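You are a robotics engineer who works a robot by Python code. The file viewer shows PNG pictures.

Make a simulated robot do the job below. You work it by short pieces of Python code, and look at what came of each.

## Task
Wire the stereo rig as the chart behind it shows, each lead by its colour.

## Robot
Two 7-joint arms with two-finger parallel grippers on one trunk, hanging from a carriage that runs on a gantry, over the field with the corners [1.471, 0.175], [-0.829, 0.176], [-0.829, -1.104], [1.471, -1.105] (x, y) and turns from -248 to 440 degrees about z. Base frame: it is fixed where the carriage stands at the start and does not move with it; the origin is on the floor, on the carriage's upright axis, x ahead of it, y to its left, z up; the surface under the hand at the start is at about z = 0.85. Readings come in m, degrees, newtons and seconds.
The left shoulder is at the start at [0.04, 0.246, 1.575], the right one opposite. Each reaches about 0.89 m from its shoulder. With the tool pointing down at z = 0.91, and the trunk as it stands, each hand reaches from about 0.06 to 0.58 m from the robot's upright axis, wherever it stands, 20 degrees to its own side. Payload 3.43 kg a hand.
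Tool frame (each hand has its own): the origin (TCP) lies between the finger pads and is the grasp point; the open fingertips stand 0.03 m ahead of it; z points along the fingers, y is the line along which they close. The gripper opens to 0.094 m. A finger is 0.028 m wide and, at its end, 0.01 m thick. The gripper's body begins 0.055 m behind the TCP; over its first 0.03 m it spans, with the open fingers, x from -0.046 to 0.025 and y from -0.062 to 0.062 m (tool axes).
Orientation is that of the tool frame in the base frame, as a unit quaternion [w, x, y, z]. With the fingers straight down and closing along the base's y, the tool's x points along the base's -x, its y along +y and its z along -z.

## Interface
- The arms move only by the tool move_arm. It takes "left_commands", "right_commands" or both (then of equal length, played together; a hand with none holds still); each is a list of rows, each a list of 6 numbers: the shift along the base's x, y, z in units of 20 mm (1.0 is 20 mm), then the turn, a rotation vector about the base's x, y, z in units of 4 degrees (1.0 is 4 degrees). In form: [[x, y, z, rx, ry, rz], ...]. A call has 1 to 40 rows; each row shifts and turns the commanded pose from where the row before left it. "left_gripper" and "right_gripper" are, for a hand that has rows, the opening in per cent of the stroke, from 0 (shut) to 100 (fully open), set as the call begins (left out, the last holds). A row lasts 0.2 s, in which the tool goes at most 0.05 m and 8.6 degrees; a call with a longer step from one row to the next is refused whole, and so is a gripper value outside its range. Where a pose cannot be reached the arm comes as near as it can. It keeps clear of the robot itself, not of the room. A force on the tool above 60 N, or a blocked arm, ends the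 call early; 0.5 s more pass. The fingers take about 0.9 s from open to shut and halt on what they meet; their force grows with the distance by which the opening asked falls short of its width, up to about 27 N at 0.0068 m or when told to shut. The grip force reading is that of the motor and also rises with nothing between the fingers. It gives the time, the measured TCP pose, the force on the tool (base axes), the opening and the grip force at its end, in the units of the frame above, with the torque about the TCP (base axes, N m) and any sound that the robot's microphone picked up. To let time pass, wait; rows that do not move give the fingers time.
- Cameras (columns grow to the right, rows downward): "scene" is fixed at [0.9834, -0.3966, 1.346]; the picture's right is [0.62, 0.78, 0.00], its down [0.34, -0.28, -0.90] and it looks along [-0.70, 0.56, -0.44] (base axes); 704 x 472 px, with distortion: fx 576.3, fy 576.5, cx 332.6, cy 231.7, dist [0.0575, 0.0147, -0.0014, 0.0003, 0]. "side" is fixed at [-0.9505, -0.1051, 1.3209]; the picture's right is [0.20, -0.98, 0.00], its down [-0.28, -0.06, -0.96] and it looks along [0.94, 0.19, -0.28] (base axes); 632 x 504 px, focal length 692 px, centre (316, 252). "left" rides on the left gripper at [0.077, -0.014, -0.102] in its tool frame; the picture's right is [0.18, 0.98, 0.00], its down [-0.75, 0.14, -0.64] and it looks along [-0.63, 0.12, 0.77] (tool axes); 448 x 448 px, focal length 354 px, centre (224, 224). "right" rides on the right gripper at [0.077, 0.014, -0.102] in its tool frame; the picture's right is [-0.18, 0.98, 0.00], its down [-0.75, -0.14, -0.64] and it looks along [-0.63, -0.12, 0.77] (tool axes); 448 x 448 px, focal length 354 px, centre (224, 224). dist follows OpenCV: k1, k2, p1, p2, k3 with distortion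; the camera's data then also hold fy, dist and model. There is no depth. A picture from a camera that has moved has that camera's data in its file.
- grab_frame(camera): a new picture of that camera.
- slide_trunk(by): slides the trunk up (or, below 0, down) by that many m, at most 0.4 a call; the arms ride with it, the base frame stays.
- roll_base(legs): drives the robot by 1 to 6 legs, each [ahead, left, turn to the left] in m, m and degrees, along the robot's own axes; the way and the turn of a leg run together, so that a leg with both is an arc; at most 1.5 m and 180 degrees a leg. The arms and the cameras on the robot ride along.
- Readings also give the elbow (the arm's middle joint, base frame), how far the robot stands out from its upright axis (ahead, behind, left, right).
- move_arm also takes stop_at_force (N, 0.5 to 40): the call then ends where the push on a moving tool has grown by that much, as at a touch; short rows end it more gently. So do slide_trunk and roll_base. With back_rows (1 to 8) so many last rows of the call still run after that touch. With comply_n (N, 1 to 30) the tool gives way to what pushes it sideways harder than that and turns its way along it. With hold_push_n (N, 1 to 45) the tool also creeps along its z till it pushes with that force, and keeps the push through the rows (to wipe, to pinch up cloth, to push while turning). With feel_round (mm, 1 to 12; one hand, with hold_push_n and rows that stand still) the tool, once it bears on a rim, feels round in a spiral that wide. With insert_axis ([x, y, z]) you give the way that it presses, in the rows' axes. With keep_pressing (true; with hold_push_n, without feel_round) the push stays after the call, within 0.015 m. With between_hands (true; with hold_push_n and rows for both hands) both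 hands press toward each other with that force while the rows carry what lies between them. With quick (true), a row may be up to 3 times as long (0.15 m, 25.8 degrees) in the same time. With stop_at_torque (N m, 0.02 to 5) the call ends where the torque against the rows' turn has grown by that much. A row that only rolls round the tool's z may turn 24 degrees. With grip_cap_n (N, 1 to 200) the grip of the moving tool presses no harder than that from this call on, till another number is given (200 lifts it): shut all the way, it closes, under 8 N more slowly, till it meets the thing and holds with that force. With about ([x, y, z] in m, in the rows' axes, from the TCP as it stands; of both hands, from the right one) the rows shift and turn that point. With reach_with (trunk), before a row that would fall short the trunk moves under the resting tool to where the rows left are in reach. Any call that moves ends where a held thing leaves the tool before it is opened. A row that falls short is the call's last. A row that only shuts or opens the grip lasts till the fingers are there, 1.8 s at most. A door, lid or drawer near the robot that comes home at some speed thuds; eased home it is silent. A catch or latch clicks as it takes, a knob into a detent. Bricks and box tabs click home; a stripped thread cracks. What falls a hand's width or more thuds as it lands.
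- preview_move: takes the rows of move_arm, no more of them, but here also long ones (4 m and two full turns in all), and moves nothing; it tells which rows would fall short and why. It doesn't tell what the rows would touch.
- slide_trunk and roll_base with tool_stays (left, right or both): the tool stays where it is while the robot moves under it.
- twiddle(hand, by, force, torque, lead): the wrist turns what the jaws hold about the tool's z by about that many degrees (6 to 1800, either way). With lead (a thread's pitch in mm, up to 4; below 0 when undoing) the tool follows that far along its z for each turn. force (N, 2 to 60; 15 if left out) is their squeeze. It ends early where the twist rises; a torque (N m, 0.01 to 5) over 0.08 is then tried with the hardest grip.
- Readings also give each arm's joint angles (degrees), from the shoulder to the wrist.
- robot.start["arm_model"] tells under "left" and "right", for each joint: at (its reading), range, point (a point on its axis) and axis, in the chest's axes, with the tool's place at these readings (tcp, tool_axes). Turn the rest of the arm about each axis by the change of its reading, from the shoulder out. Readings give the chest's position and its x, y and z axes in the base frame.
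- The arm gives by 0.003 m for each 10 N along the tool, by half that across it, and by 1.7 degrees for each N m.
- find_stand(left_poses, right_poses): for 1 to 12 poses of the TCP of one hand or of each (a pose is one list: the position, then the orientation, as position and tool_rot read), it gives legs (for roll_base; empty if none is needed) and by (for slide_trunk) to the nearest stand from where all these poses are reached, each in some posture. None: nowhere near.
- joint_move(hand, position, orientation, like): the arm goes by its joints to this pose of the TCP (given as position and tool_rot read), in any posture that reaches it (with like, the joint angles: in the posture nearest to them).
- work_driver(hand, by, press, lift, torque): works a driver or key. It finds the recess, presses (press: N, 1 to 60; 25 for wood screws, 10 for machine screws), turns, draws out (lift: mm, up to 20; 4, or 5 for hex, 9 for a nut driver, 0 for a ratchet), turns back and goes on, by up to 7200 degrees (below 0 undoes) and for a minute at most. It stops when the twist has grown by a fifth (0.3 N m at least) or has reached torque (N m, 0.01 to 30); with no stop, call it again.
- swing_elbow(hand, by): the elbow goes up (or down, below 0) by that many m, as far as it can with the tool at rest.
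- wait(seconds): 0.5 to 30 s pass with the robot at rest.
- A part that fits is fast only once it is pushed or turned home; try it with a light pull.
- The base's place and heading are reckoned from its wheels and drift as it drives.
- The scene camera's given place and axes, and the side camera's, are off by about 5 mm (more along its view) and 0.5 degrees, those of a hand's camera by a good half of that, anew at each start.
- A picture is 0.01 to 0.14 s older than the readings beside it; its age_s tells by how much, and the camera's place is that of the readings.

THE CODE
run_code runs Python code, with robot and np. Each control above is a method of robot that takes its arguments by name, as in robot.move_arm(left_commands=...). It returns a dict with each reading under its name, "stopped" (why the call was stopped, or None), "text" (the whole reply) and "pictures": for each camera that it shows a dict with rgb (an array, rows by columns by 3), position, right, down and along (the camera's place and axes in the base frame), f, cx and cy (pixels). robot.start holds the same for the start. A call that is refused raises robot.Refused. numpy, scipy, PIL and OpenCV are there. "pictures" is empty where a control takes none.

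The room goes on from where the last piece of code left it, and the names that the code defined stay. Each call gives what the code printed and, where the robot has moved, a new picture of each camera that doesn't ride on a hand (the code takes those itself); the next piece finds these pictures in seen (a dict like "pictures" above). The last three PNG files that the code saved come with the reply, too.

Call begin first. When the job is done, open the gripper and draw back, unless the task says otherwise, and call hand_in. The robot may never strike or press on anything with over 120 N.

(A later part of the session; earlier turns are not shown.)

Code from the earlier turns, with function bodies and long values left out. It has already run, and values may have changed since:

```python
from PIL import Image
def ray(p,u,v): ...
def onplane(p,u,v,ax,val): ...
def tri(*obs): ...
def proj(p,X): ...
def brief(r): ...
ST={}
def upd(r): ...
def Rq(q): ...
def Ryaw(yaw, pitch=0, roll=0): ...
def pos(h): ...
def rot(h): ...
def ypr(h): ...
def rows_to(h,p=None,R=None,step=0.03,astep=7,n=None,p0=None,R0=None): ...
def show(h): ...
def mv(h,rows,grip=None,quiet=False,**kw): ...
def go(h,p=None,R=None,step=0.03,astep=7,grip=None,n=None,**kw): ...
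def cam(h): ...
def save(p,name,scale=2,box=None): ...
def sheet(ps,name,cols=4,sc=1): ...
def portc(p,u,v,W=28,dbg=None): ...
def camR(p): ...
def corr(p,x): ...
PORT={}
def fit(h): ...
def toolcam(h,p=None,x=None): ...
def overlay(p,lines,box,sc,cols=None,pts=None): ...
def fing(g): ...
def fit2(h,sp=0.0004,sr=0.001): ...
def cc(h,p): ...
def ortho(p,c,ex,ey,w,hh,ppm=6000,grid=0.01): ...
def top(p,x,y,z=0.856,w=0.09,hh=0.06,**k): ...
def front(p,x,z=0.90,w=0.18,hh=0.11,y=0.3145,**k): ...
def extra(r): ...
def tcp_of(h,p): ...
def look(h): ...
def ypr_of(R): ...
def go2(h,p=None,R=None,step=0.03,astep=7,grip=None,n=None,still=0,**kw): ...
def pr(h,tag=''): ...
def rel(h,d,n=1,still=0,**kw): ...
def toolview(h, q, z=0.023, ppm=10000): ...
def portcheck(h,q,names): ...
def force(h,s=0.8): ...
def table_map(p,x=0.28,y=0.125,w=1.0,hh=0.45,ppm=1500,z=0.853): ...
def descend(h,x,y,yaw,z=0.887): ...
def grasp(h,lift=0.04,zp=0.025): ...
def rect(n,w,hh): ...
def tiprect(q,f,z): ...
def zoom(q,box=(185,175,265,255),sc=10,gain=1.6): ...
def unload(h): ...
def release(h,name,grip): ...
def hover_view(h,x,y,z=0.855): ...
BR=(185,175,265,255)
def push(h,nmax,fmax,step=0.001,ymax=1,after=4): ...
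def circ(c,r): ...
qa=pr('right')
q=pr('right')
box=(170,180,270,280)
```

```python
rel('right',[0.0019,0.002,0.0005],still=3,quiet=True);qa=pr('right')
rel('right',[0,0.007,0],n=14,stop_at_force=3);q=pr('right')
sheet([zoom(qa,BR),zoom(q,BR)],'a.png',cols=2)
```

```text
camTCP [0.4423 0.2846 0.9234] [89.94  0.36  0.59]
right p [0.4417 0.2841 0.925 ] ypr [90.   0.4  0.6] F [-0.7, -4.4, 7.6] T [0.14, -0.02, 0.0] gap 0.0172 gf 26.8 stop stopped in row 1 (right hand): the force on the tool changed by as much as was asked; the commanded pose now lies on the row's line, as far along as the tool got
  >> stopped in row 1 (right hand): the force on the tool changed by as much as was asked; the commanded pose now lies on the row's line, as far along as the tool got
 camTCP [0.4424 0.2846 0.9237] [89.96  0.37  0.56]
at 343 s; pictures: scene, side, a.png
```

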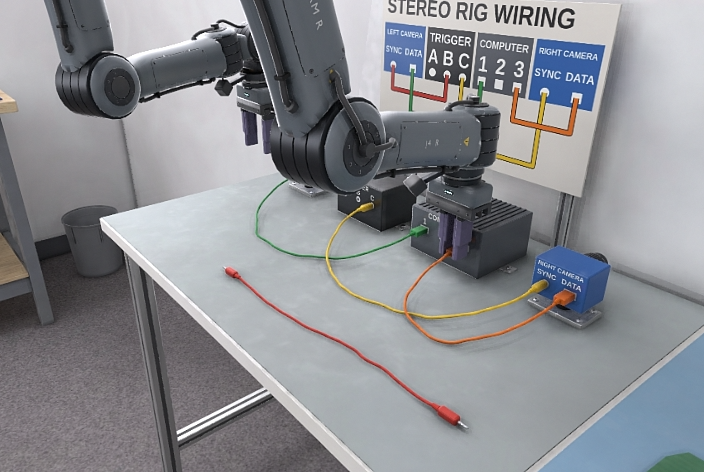

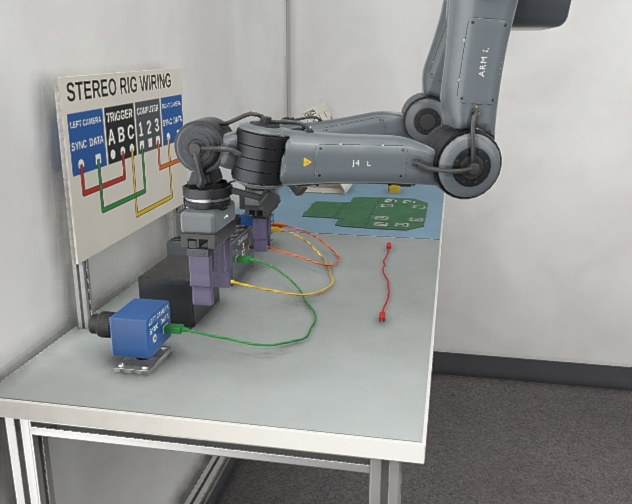

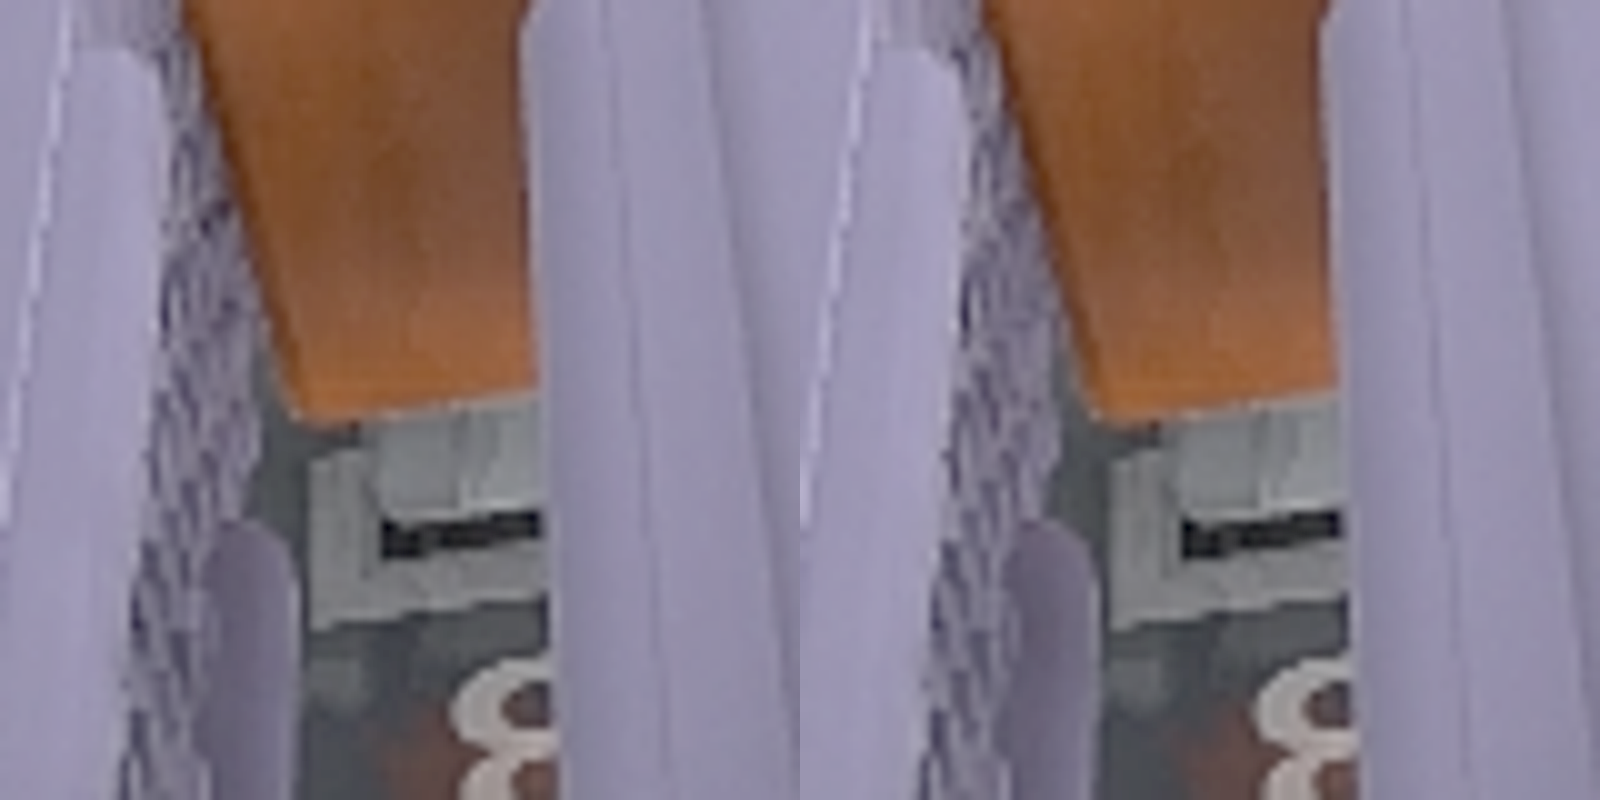

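```python
force('right')
rel('right',[0,-0.0015,0.0006],still=2)
rel('right',[0.0002,0,0.0006],still=3);qa=pr('right')
rel('right',[0,0.007,0],n=14,stop_at_force=3);q=pr('right')
sheet([zoom(qa,BR),zoom(q,BR)],'a.png',cols=2)
```

```text
F [0.3 0.4 1.2] T [0.03, 0.0, -0.01]
right p [0.4415 0.2833 0.9255] ypr [90.   0.4  0.6] F [-0.2, 0.5, -0.1] T [-0.05, 0.04, 0.03] gap 0.0172 gf 26.7 stop None
right p [0.4427 0.2825 0.9264] ypr [90.   0.4  0.6] F [0.4, -0.1, 0.6] T [0.01, -0.02, 0.0] gap 0.0172 gf 27.1 stop None
 camTCP [0.4419 0.283  0.9265] [90.01  0.31  0.47]
right p [0.4437 0.2872 0.9257] ypr [89.9  0.3  0.5] F [-0.9, 0.6, -4.5] T [-0.1, -0.03, -0.01] gap 0.0172 gf 27.3 stop stopped in row 11 (right hand): the force on the tool changed by as much as was asked; the commanded pose now lies on the row's line, as far along as the tool got
  >> stopped in row 11 (right hand): the force on the tool changed by as much as was asked; the commanded pose now lies on the row's line, as far along as the tool got
 camTCP [0.4416 0.2857 0.9261] [89.94  0.32  0.59]
at 348 s; pictures: scene, side, a.png
```

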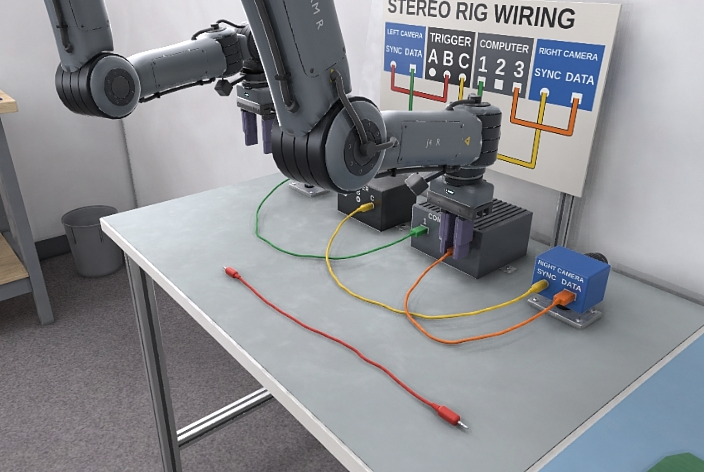

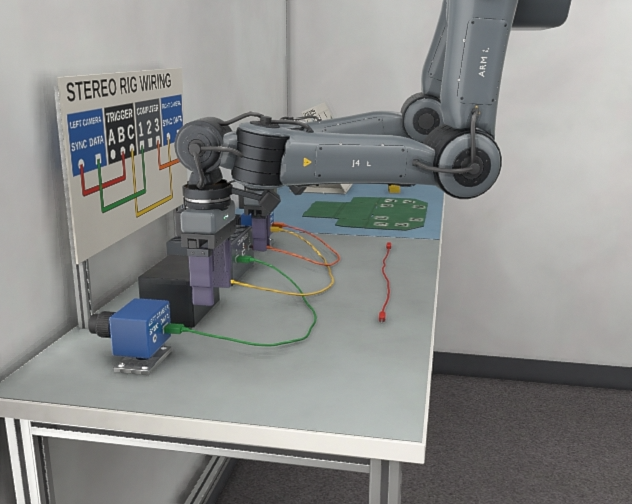

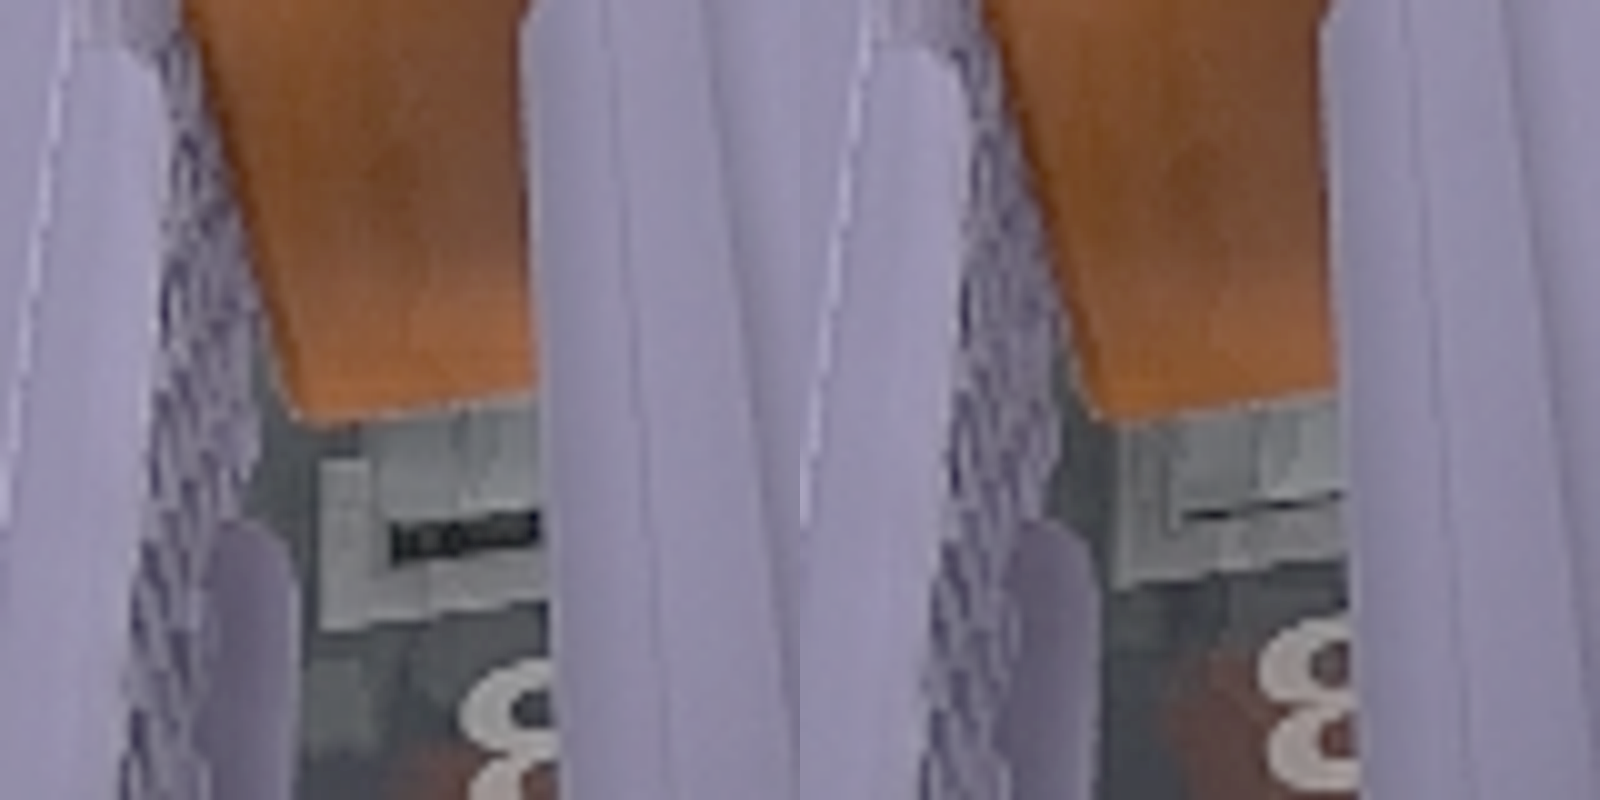

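```python
q=push('right',22,16.5,ymax=0.298,after=5)
Image.fromarray(zoom(q,BR)).save('a.png')
```

```text
0 cam [0.4423 0.2861 0.9252] read y 0.2872 ypr [89.9  0.2  0.5] F [0.2, -2.7, -2.8] T [-0.14, -0.02, -0.03]
1 cam [0.4427 0.2872 0.9244] read y 0.2868 ypr [90.   0.1  0.5] F [-0.4, -3.8, 0.5] T [-0.06, 0.01, 0.04]
2 cam [0.4427 0.2875 0.9244] read y 0.287 ypr [90.   0.1  0.4] F [0.0, -5.8, 1.7] T [-0.1, 0.01, -0.01]
3 cam [0.4432 0.2878 0.9256] read y 0.2882 ypr [90.   0.1  0.5] F [-1.4, -5.4, 2.0] T [-0.12, 0.06, 0.07]
4 cam [0.4421 0.2894 0.925 ] read y 0.2895 ypr [89.9 -0.   0.5] F [-0.2, -6.5, 0.7] T [-0.16, 0.0, -0.02]
5 cam [0.4421 0.2894 0.925 ] read y 0.2895 ypr [89.9 -0.   0.5] F [0.4, -7.1, 0.6] T [-0.17, 0.01, 0.0]
6 cam [0.443  0.2896 0.9265] read y 0.2899 ypr [89.9 -0.2  0.5] F [0.6, -9.3, 1.3] T [-0.19, 0.0, 0.05]
7 cam [0.4427 0.2885 0.9259] read y 0.2894 ypr [90.1 -0.4  0.6] F [-0.3, -11.0, 3.0] T [-0.21, 0.04, 0.04]
8 cam [0.4437 0.2912 0.9253] read y 0.2913 ypr [90.  -0.1  0.6] F [-1.4, -8.0, 1.1] T [-0.2, -0.02, 0.0]
  >> heard: snap
9 cam [0.4436 0.2916 0.9253] read y 0.2917 ypr [90.  -0.1  0.6] F [0.9, -9.0, 1.2] T [-0.21, -0.05, 0.03]
10 cam [0.4424 0.2942 0.9261] read y 0.2946 ypr [90.  -0.2  0.6] F [0.1, -8.4, 1.7] T [-0.2, -0.01, 0.0]
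11 cam [0.4423 0.2943 0.9261] read y 0.2946 ypr [90.  -0.2  0.6] F [0.1, -10.2, 0.5] T [-0.22, 0.0, 0.0]
12 cam [0.4423 0.2945 0.9262] read y 0.2949 ypr [90.  -0.3  0.6] F [-0.8, -11.5, 2.8] T [-0.22, 0.0, 0.0]
13 cam [0.4414 0.2937 0.9254] read y 0.295 ypr [90.1 -0.4  0.4] F [-0.8, -14.6, 4.1] T [-0.24, 0.02, -0.05]
14 cam [0.4418 0.2938 0.9269] read y 0.295 ypr [90.1 -0.5  0.4] F [-0.3, -18.5, 7.2] T [-0.24, 0.0, -0.02]
at 361 s; pictures: scene, side, a.png
```

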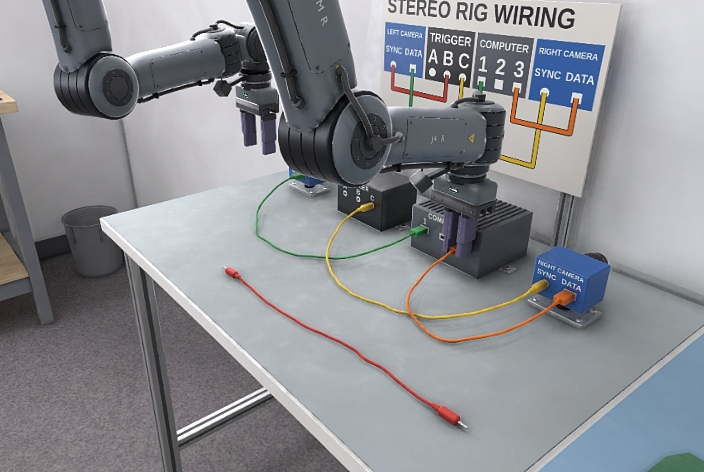

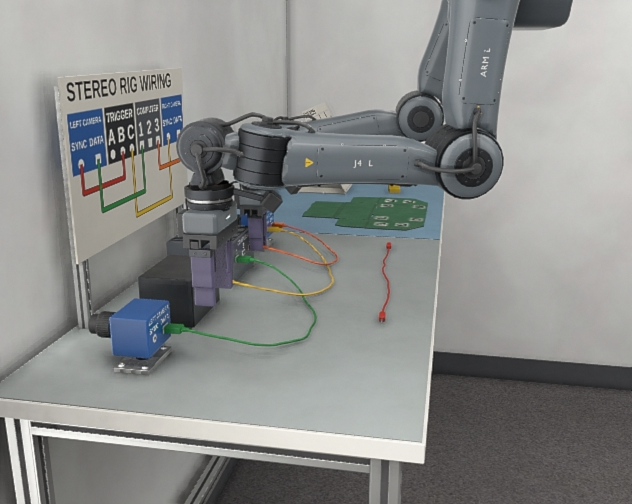

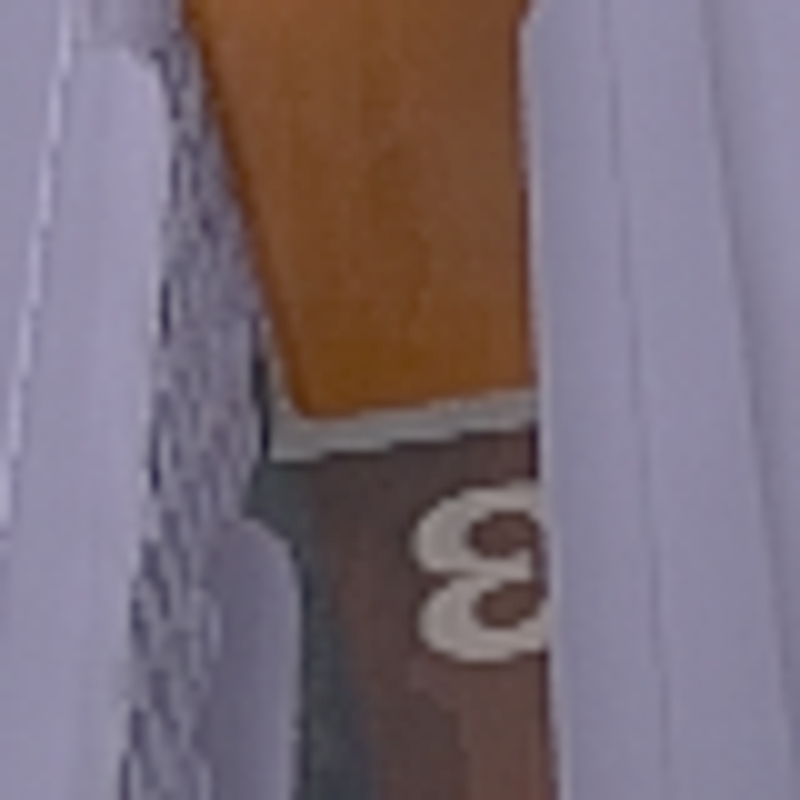

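```python
def unload(h):
    for i in range(12):
        upd(robot.wait(seconds=0.5));F=np.array(ST[h+'_wrist_force'])
        if F[1]>-3.5 and abs(F[2])<3.5: break
        dy=max(F[1]*0.00025,-0.002) if F[1]<-3.5 else 0
        dz=np.clip(F[2]*0.00015,-0.0007,0.0007)+0.25*dy
        rel(h,[0,dy,dz],still=2,quiet=True)
    print('unloaded',F);pr(h)
release('right','3',30)
```

```text
unloaded [-1.4 -1.8 -1.8]
 camTCP [0.4431 0.2934 0.9254] [90.01  0.19  0.57]
right p [0.4426 0.2963 0.9273] ypr [90.   0.6  0.4] F [0.4, -0.9, -0.3] T [-0.01, 0.0, 0.03] gap 0.028 gf 0.1 stop None
 camTCP [0.4425 0.295  0.9264] [89.98  0.64  0.25]
right p [0.4433 0.3042 0.9839] ypr [89.5 -0.   0.2] F [0.4, -0.2, 0.3] T [0.0, 0.0, -0.03] gap 0.0657 gf 0.1 stop None
 camTCP [0.4412 0.3045 0.9856] [89.57 -0.18  0.24]
at 370 s; pictures: scene, side, a.png, b.png
```

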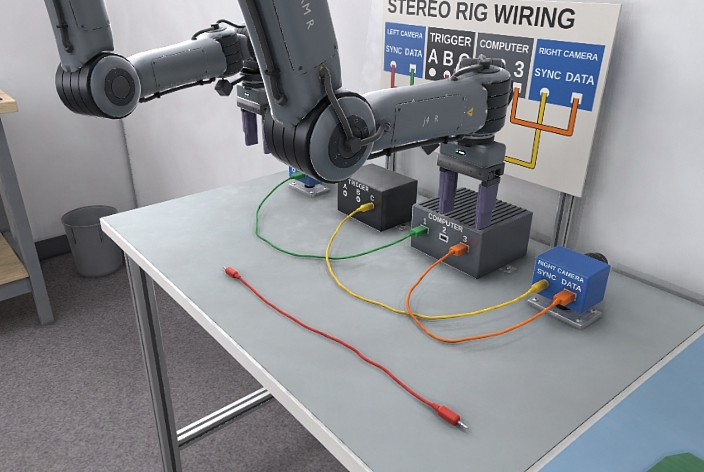

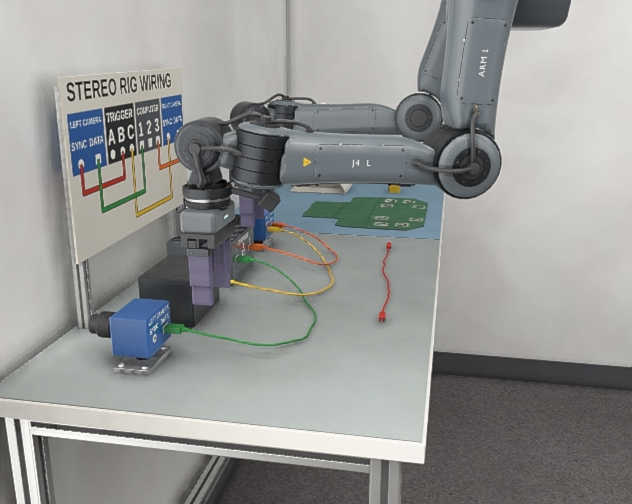

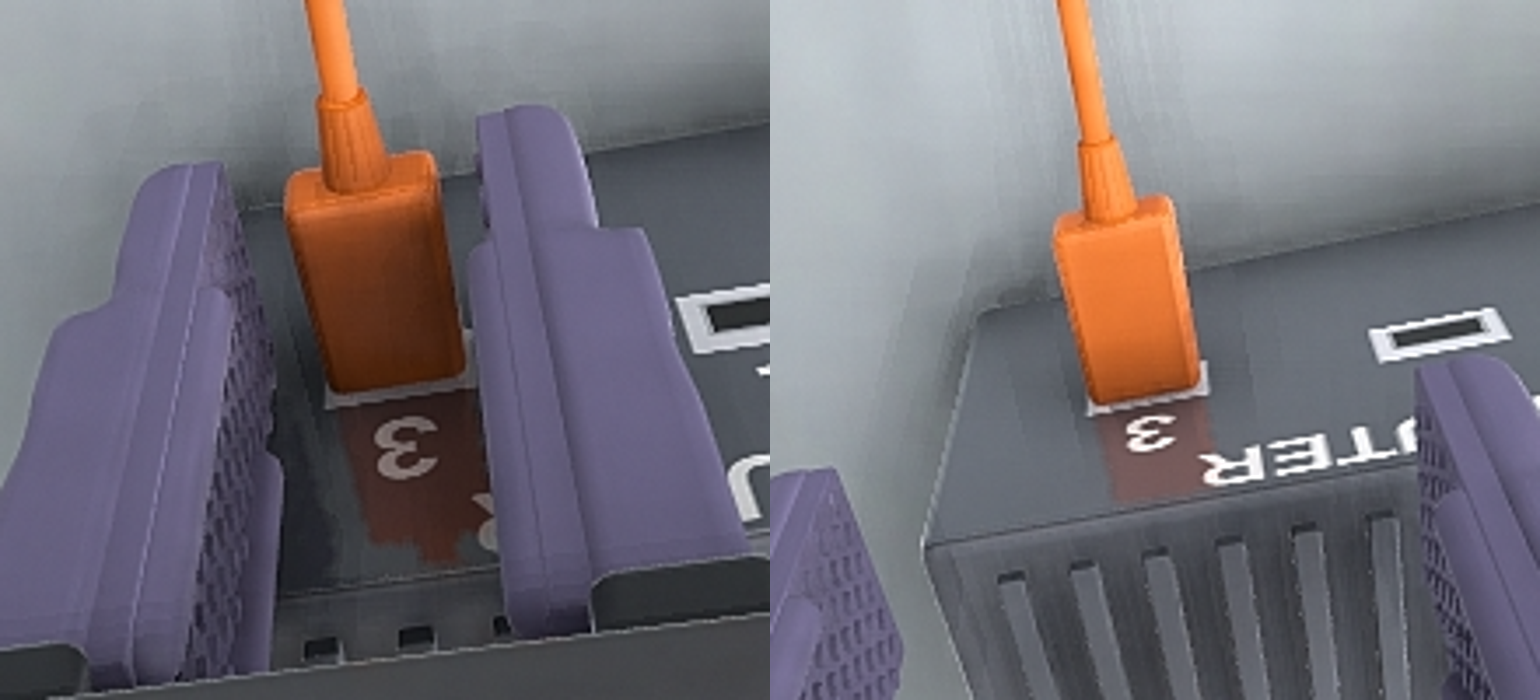

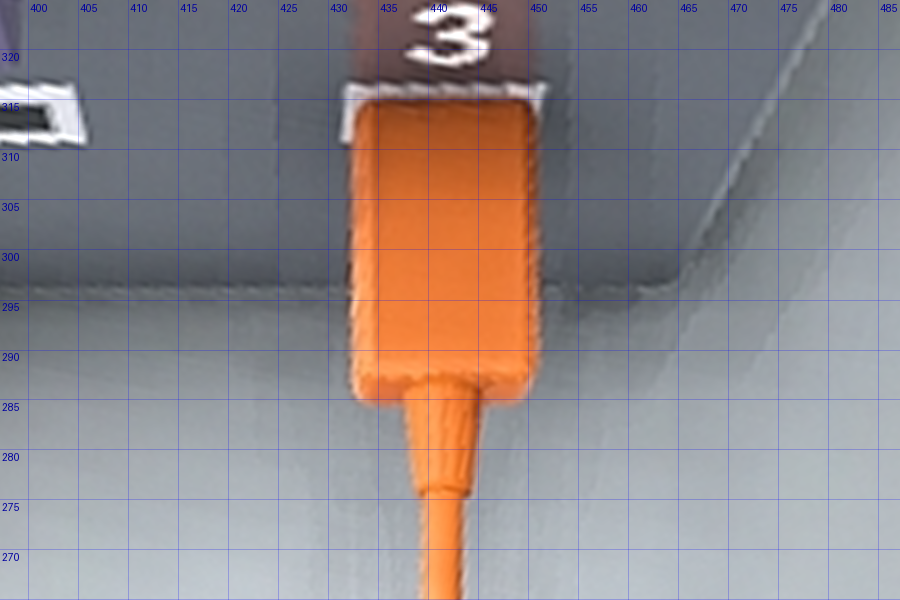

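```python
go2('right',[0.62,0.22,0.985],Ryaw(90))
print(robot.preview_move(left_commands=rows_to('left',[0.207,0.0,0.92],Ryaw(180)))['text'])
go2('left',[0.05,0.15,0.97],Ryaw(135),grip=32)
go2('left',[0.207,0.0,0.94],Ryaw(180))
go2('left',[0.207,0.0,0.92],Ryaw(180),step=0.012,still=2)
print(ST['left_joint angles'],ST['left_elbow'])
q=hover_view('left',0.20,0.0,z=0.856)
```

```text
right p [0.6183 0.2184 0.9843] ypr [90.  -0.3  0. ] F [-0.4, 0.0, 0.2] T [0.02, -0.02, 0.02] gap 0.0657 gf 0.1 stop None
every row is in reach
left p [0.0454 0.1505 0.9712] ypr [134.8   0.2   0.1] F [0.2, 0.4, -0.3] T [0.0, -0.03, 0.01] gap 0.0297 gf 0.1 stop None
left p [0.2062 0.0017 0.9385] ypr [-179.9   -0.1    0. ] F [-0.1, -0.4, 0.1] T [0.01, 0.05, 0.02] gap 0.0297 gf 0.1 stop None
left p [ 0.2059 -0.0019  0.9222] ypr [-180.    -0.1    0. ] F [0.3, 0.0, -0.5] T [0.02, 0.0, -0.05] gap 0.0297 gf 0.1 stop None
[-20.6, 17.9, -51.4, 109.4, 36.1, -81.0, 108.1] [-0.0465, -0.2358, 1.1887]
 camTCP [ 0.2069 -0.0016  0.9197] [-179.95   -0.26   -0.02]
at 377 s; pictures: scene, side, a.png, b.png
```

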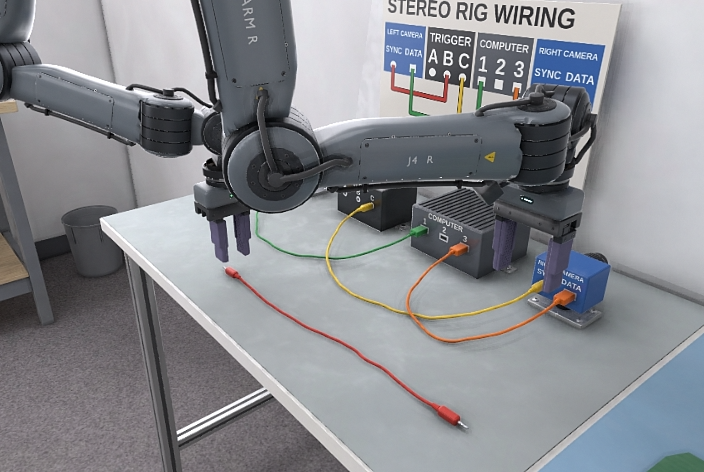

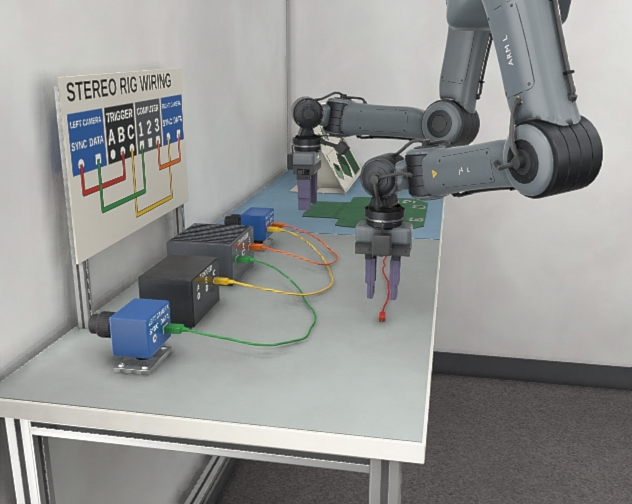

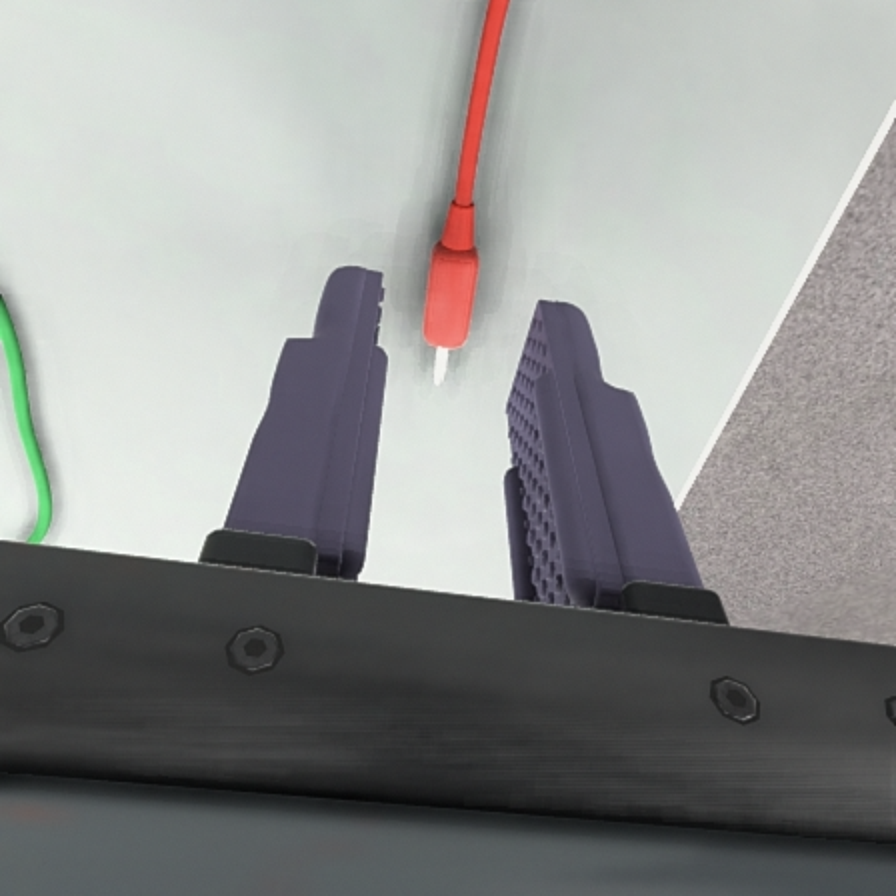

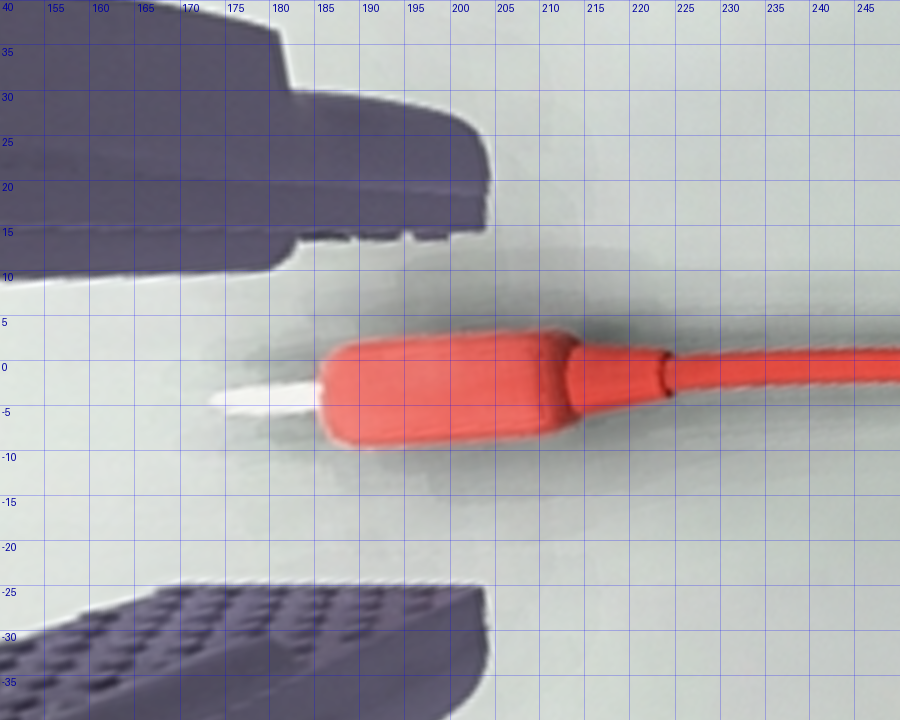

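```python
go2('left',[0.205,-0.0026,0.90],Ryaw(183.5),step=0.01,still=1)
if descend('left',0.205,-0.0026,183.5): grasp('left',zp=0.0248)
```

```text
left p [ 0.2047 -0.0012  0.9024] ypr [-176.7    0.3   -0. ] F [0.1, 0.2, -0.2] T [-0.03, 0.01, -0.01] gap 0.0297 gf 0.0 stop None
left p [ 0.2039 -0.0032  0.8871] ypr [-176.3   -0.1    0.1] F [1.1, 0.2, -0.4] T [0.02, 0.02, 0.0] gap 0.0297 gf 0.0 stop None
 camTCP [ 0.2051 -0.0039  0.8849] [-176.38   -0.18    0.06]
  >> stopped in row 15 (left hand): the force on the tool changed by as much as was asked; the commanded pose now lies on the row's line, as far along as the tool got
touch camTCP [ 0.2053 -0.004   0.8792] [-176.45   -0.18    0.1 ]
left p [ 0.2045 -0.0038  0.8794] ypr [-176.3   -0.1    0.1] F [-0.4, 0.0, 0.5] T [0.04, 0.0, -0.04] gap 0.0297 gf 0.0 stop stopped in row 15 (left hand): the force on the tool changed by as much as was asked; the commanded pose now lies on the row's line, as far along as the tool got
left p [ 0.2028 -0.0031  0.8809] ypr [-176.3   -0.1    0.1] F [0.3, -0.2, 0.1] T [0.01, 0.01, 0.02] gap 0.0109 gf 27.5 stop None
grasp camTCP [ 0.2053 -0.0042  0.8806] [-176.41   -0.16    0.15]
left p [ 0.203  -0.0035  0.9206] ypr [-176.3   -0.1    0.1] F [1.0, 0.7, 0.5] T [0.03, 0.02, -0.01] gap 0.0109 gf 26.9 stop None
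lifted camTCP [ 0.2057 -0.0037  0.922 ] [-176.43   -0.17    0.17]
{'z': [np.float64(0.8806174645931949), np.float64(0.8806282649891678), np.float64(0.8809), np.float64(0.8820207046174605)]}
at 386 s; pictures: scene, side, a.png
```

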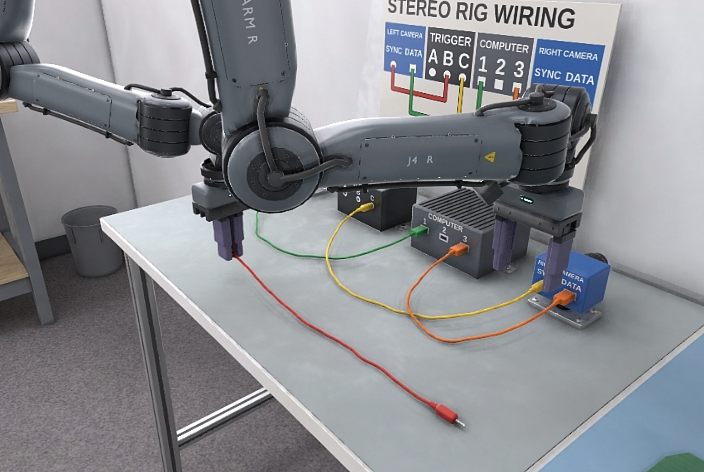

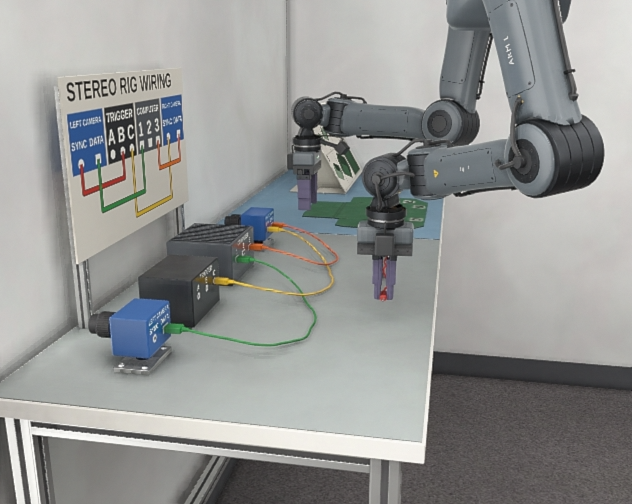

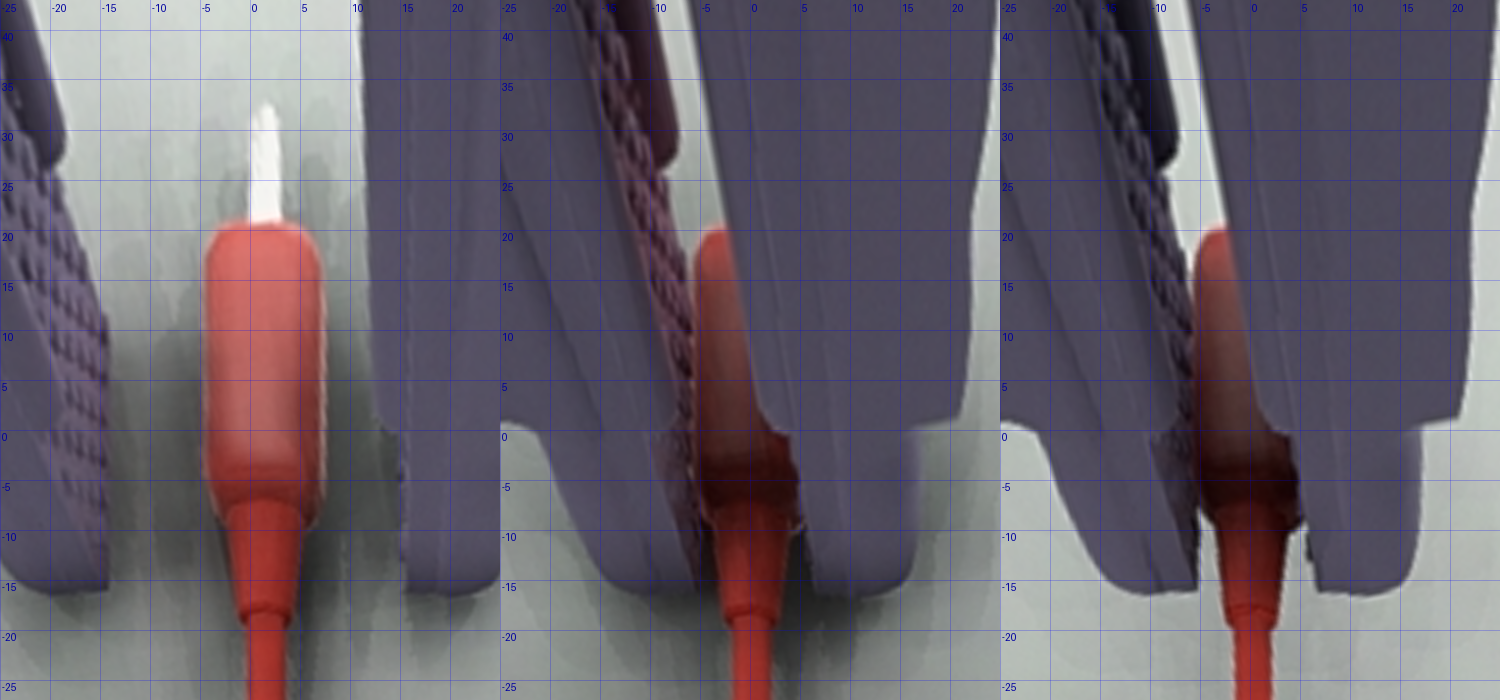

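```python
print(robot.preview_move(left_commands=rows_to('left',[-0.18,0.04,0.92],Ryaw(175)))['text'])
go2('left',[-0.18,0.04,0.92],Ryaw(175),step=0.015)
print(ST['left_joint angles'],ST['left_elbow'])
go2('left',[-0.125,0.15,0.93],Ryaw(125),step=0.012,astep=5)
go2('left',[-0.07,0.235,0.927],Ryaw(90),step=0.012,astep=5)
go2('left',[-0.0621,0.26,0.9245],Ryaw(90),step=0.008)
go2('left',[-0.0621,0.276,0.9245],Ryaw(90),step=0.006,still=2);q=pr('left')
Image.fromarray(overlay(q,[circ(PORT['LS'],0.0065),rect('LD',0.0195,0.012)],(100,150,330,320),5,pts=[q['P']+q['Rt'].apply([-0.032,0,0.0255])])).save('a.png')
```

```text
every row is in reach
left p [-0.1807  0.0403  0.9176] ypr [175.2   0.1  -0.1] F [-0.2, 0.4, -0.2] T [-0.01, 0.06, 0.0] gap 0.0109 gf 26.7 stop None
[-12.5, -8.5, 55.6, 99.5, -50.8, -82.8, 80.4] [0.059, -0.1941, 1.1707]
left p [-0.1275  0.1495  0.9309] ypr [125.2   0.3   0.3] F [0.8, 0.7, 0.1] T [0.06, 0.01, 0.02] gap 0.0109 gf 27.1 stop None
left p [-0.0713  0.2365  0.9293] ypr [89.6 -0.3 -0.6] F [0.4, 0.8, -0.7] T [0.0, -0.06, 0.0] gap 0.0109 gf 27.3 stop None
left p [-0.0648  0.2613  0.9236] ypr [90.   0.2  0.2] F [-0.5, -0.3, 0.4] T [0.0, -0.03, 0.04] gap 0.0109 gf 27.0 stop None
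left p [-0.0644  0.2771  0.9261] ypr [90.  -0.1 -0.1] F [0.8, 0.7, -0.5] T [0.01, -0.01, -0.01] gap 0.0109 gf 27.5 stop None
 camTCP [-0.063   0.2763  0.9258] [90.05 -0.09 -0.23]
at 399 s; pictures: scene, side, a.png
```

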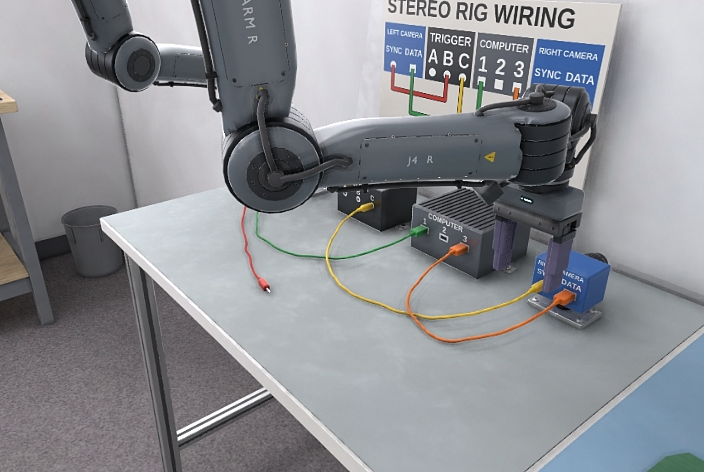

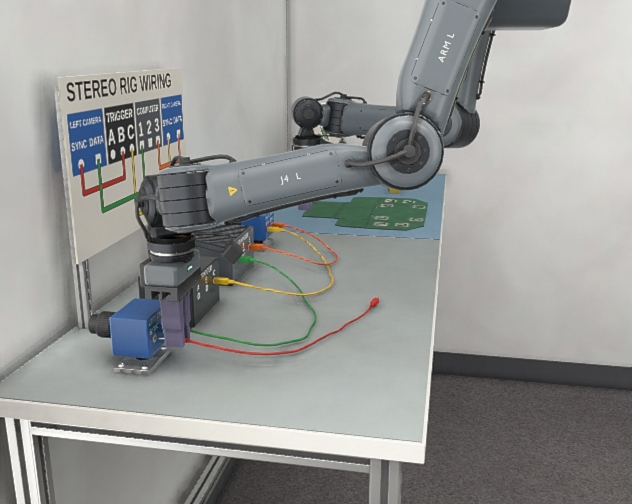

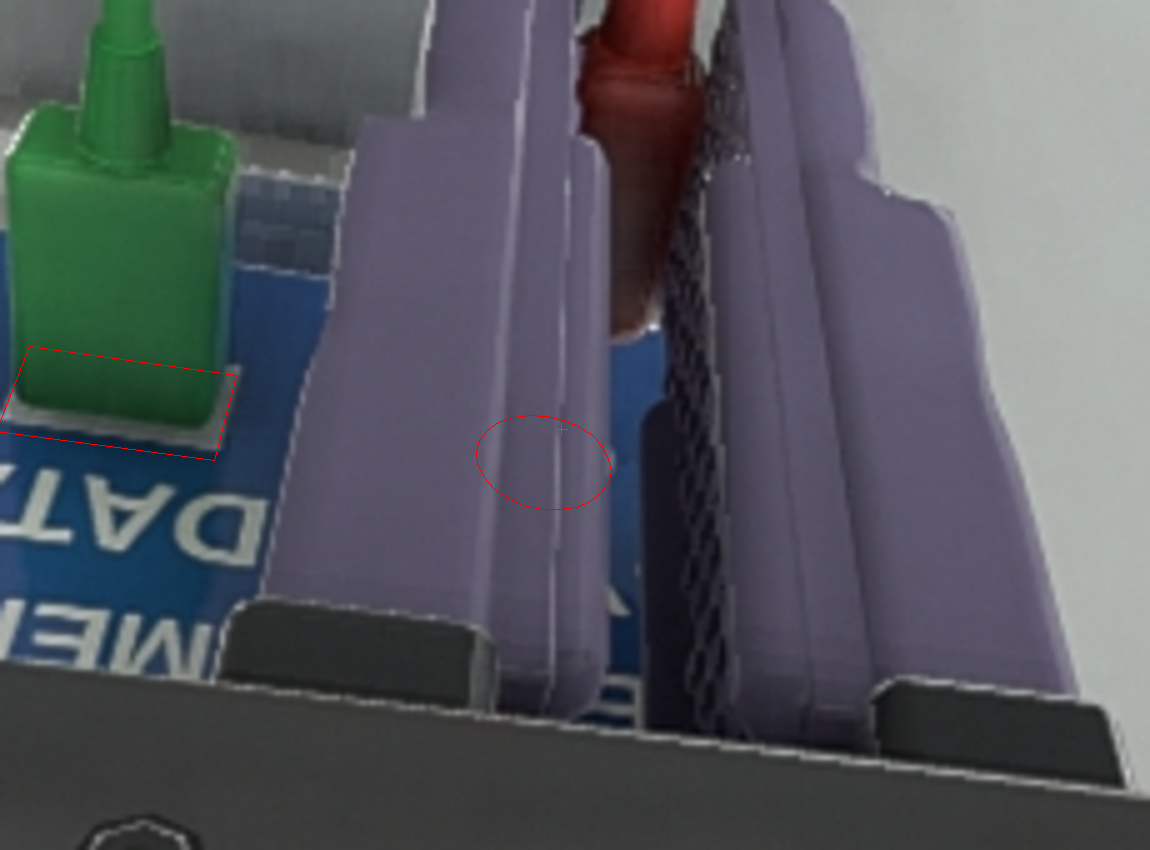

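```python
rel('left',[0.0007,0.001,-0.0013],still=3);q=pr('left')
rel('left',[0,0.012,0],n=22,stop_at_force=4);q=pr('left')
Image.fromarray(overlay(q,[circ(PORT['LS'],0.0065),rect('LD',0.0195,0.012)],(100,150,330,320),5,pts=[q['P']+q['Rt'].apply([-0.032,0,0.0255])])).save('a.png')
```

```text
left p [-0.0635  0.2778  0.9249] ypr [90.  -0.1 -0.1] F [0.0, 0.9, 0.0] T [0.01, -0.02, -0.01] gap 0.0109 gf 27.2 stop None
 camTCP [-0.0621  0.2768  0.9253] [90.11 -0.03 -0.21]
left p [-0.0634  0.2829  0.9255] ypr [90.1 -0.1 -0.1] F [-1.6, -1.2, 0.2] T [0.02, 0.03, 0.06] gap 0.0109 gf 27.0 stop stopped in row 12 (left hand): the force on the tool changed by as much as was asked; the commanded pose now lies on the row's line, as far along as the tool got
  >> stopped in row 12 (left hand): the force on the tool changed by as much as was asked; the commanded pose now lies on the row's line, as far along as the tool got
 camTCP [-0.0626  0.2823  0.9248] [90.09 -0.04 -0.14]
at 403 s; pictures: scene, side, a.png
```

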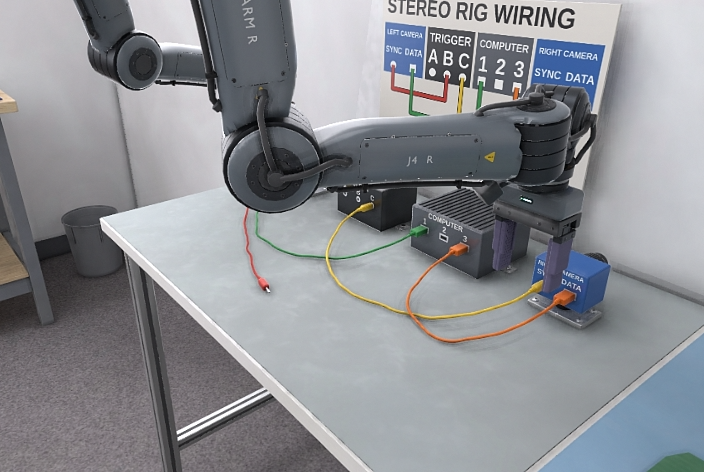

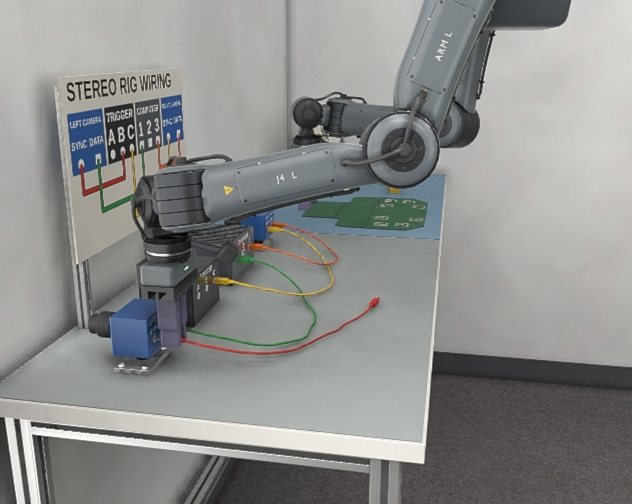

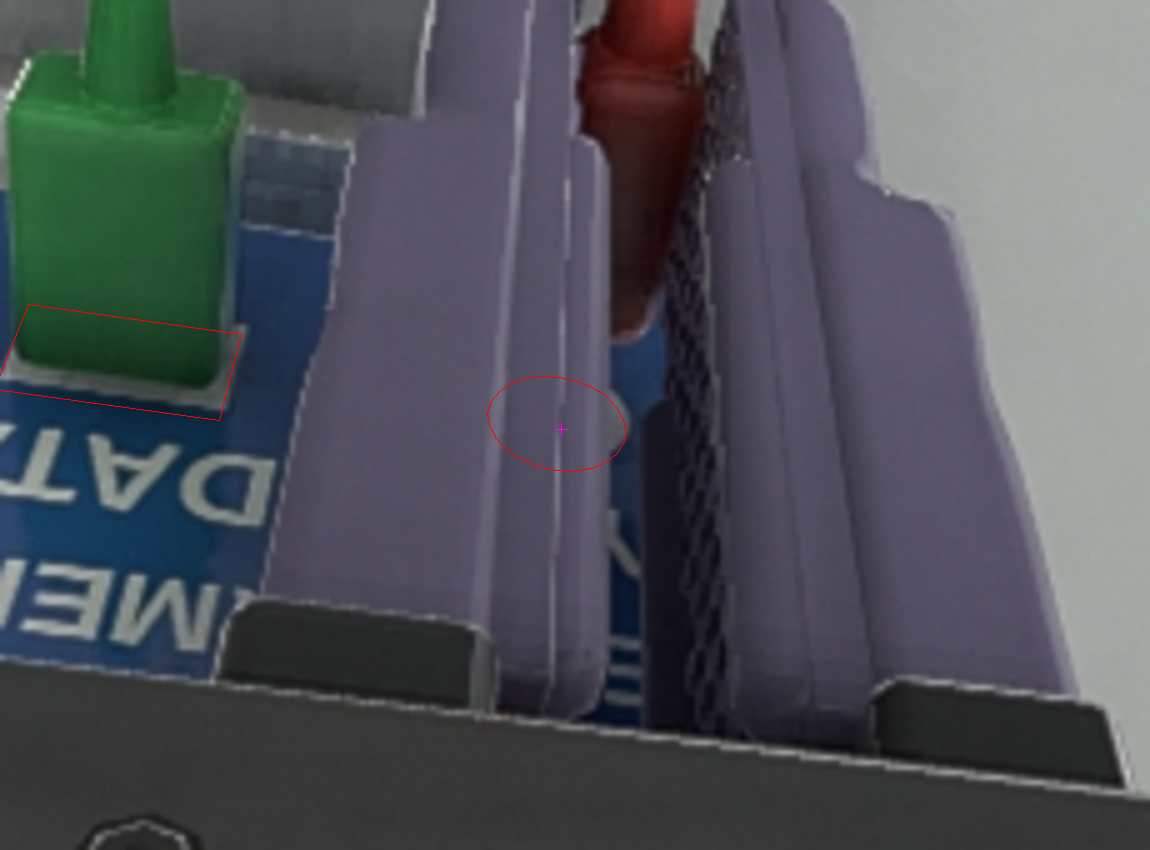

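```python
q=push('left',9,10,ymax=0.298)
```

```text
0 cam [-0.0632  0.2829  0.9253] read y 0.2831 ypr [89.9 -0.  -0.2] F [1.3, -1.5, 1.2] T [0.02, -0.03, -0.01]
1 cam [-0.0621  0.2828  0.9248] read y 0.2838 ypr [90.1 -0.2 -0.1] F [-0.4, -2.9, -1.0] T [-0.11, 0.02, 0.03]
2 cam [-0.0623  0.2848  0.9246] read y 0.2843 ypr [90.  -0.1 -0.1] F [-0.4, -4.2, 2.2] T [-0.02, 0.02, 0.0]
3 cam [-0.063   0.2844  0.9245] read y 0.2846 ypr [90.2 -0.4 -0.1] F [-0.4, -4.1, -1.0] T [-0.1, 0.01, 0.03]
4 cam [-0.0626  0.2877  0.9242] read y 0.2872 ypr [90.1 -0.2 -0.1] F [0.0, -2.5, 0.4] T [-0.05, 0.04, 0.03]
5 cam [-0.0625  0.2877  0.9242] read y 0.2872 ypr [90.1 -0.2 -0.1] F [-0.1, -2.4, 0.6] T [-0.08, 0.04, 0.05]
6 cam [-0.0632  0.2881  0.9251] read y 0.2876 ypr [90.1 -0.1 -0.1] F [-0.5, -4.3, 1.7] T [-0.11, 0.0, -0.02]
7 cam [-0.0618  0.2873  0.9234] read y 0.2877 ypr [90.  -0.4 -0.1] F [-0.6, -4.4, -1.1] T [-0.13, 0.02, 0.01]
8 cam [-0.0619  0.2884  0.9247] read y 0.2891 ypr [90.1 -0.3 -0. ] F [-0.2, -7.8, 3.7] T [-0.09, 0.03, 0.02]
at 411 s; pictures: scene, side
```

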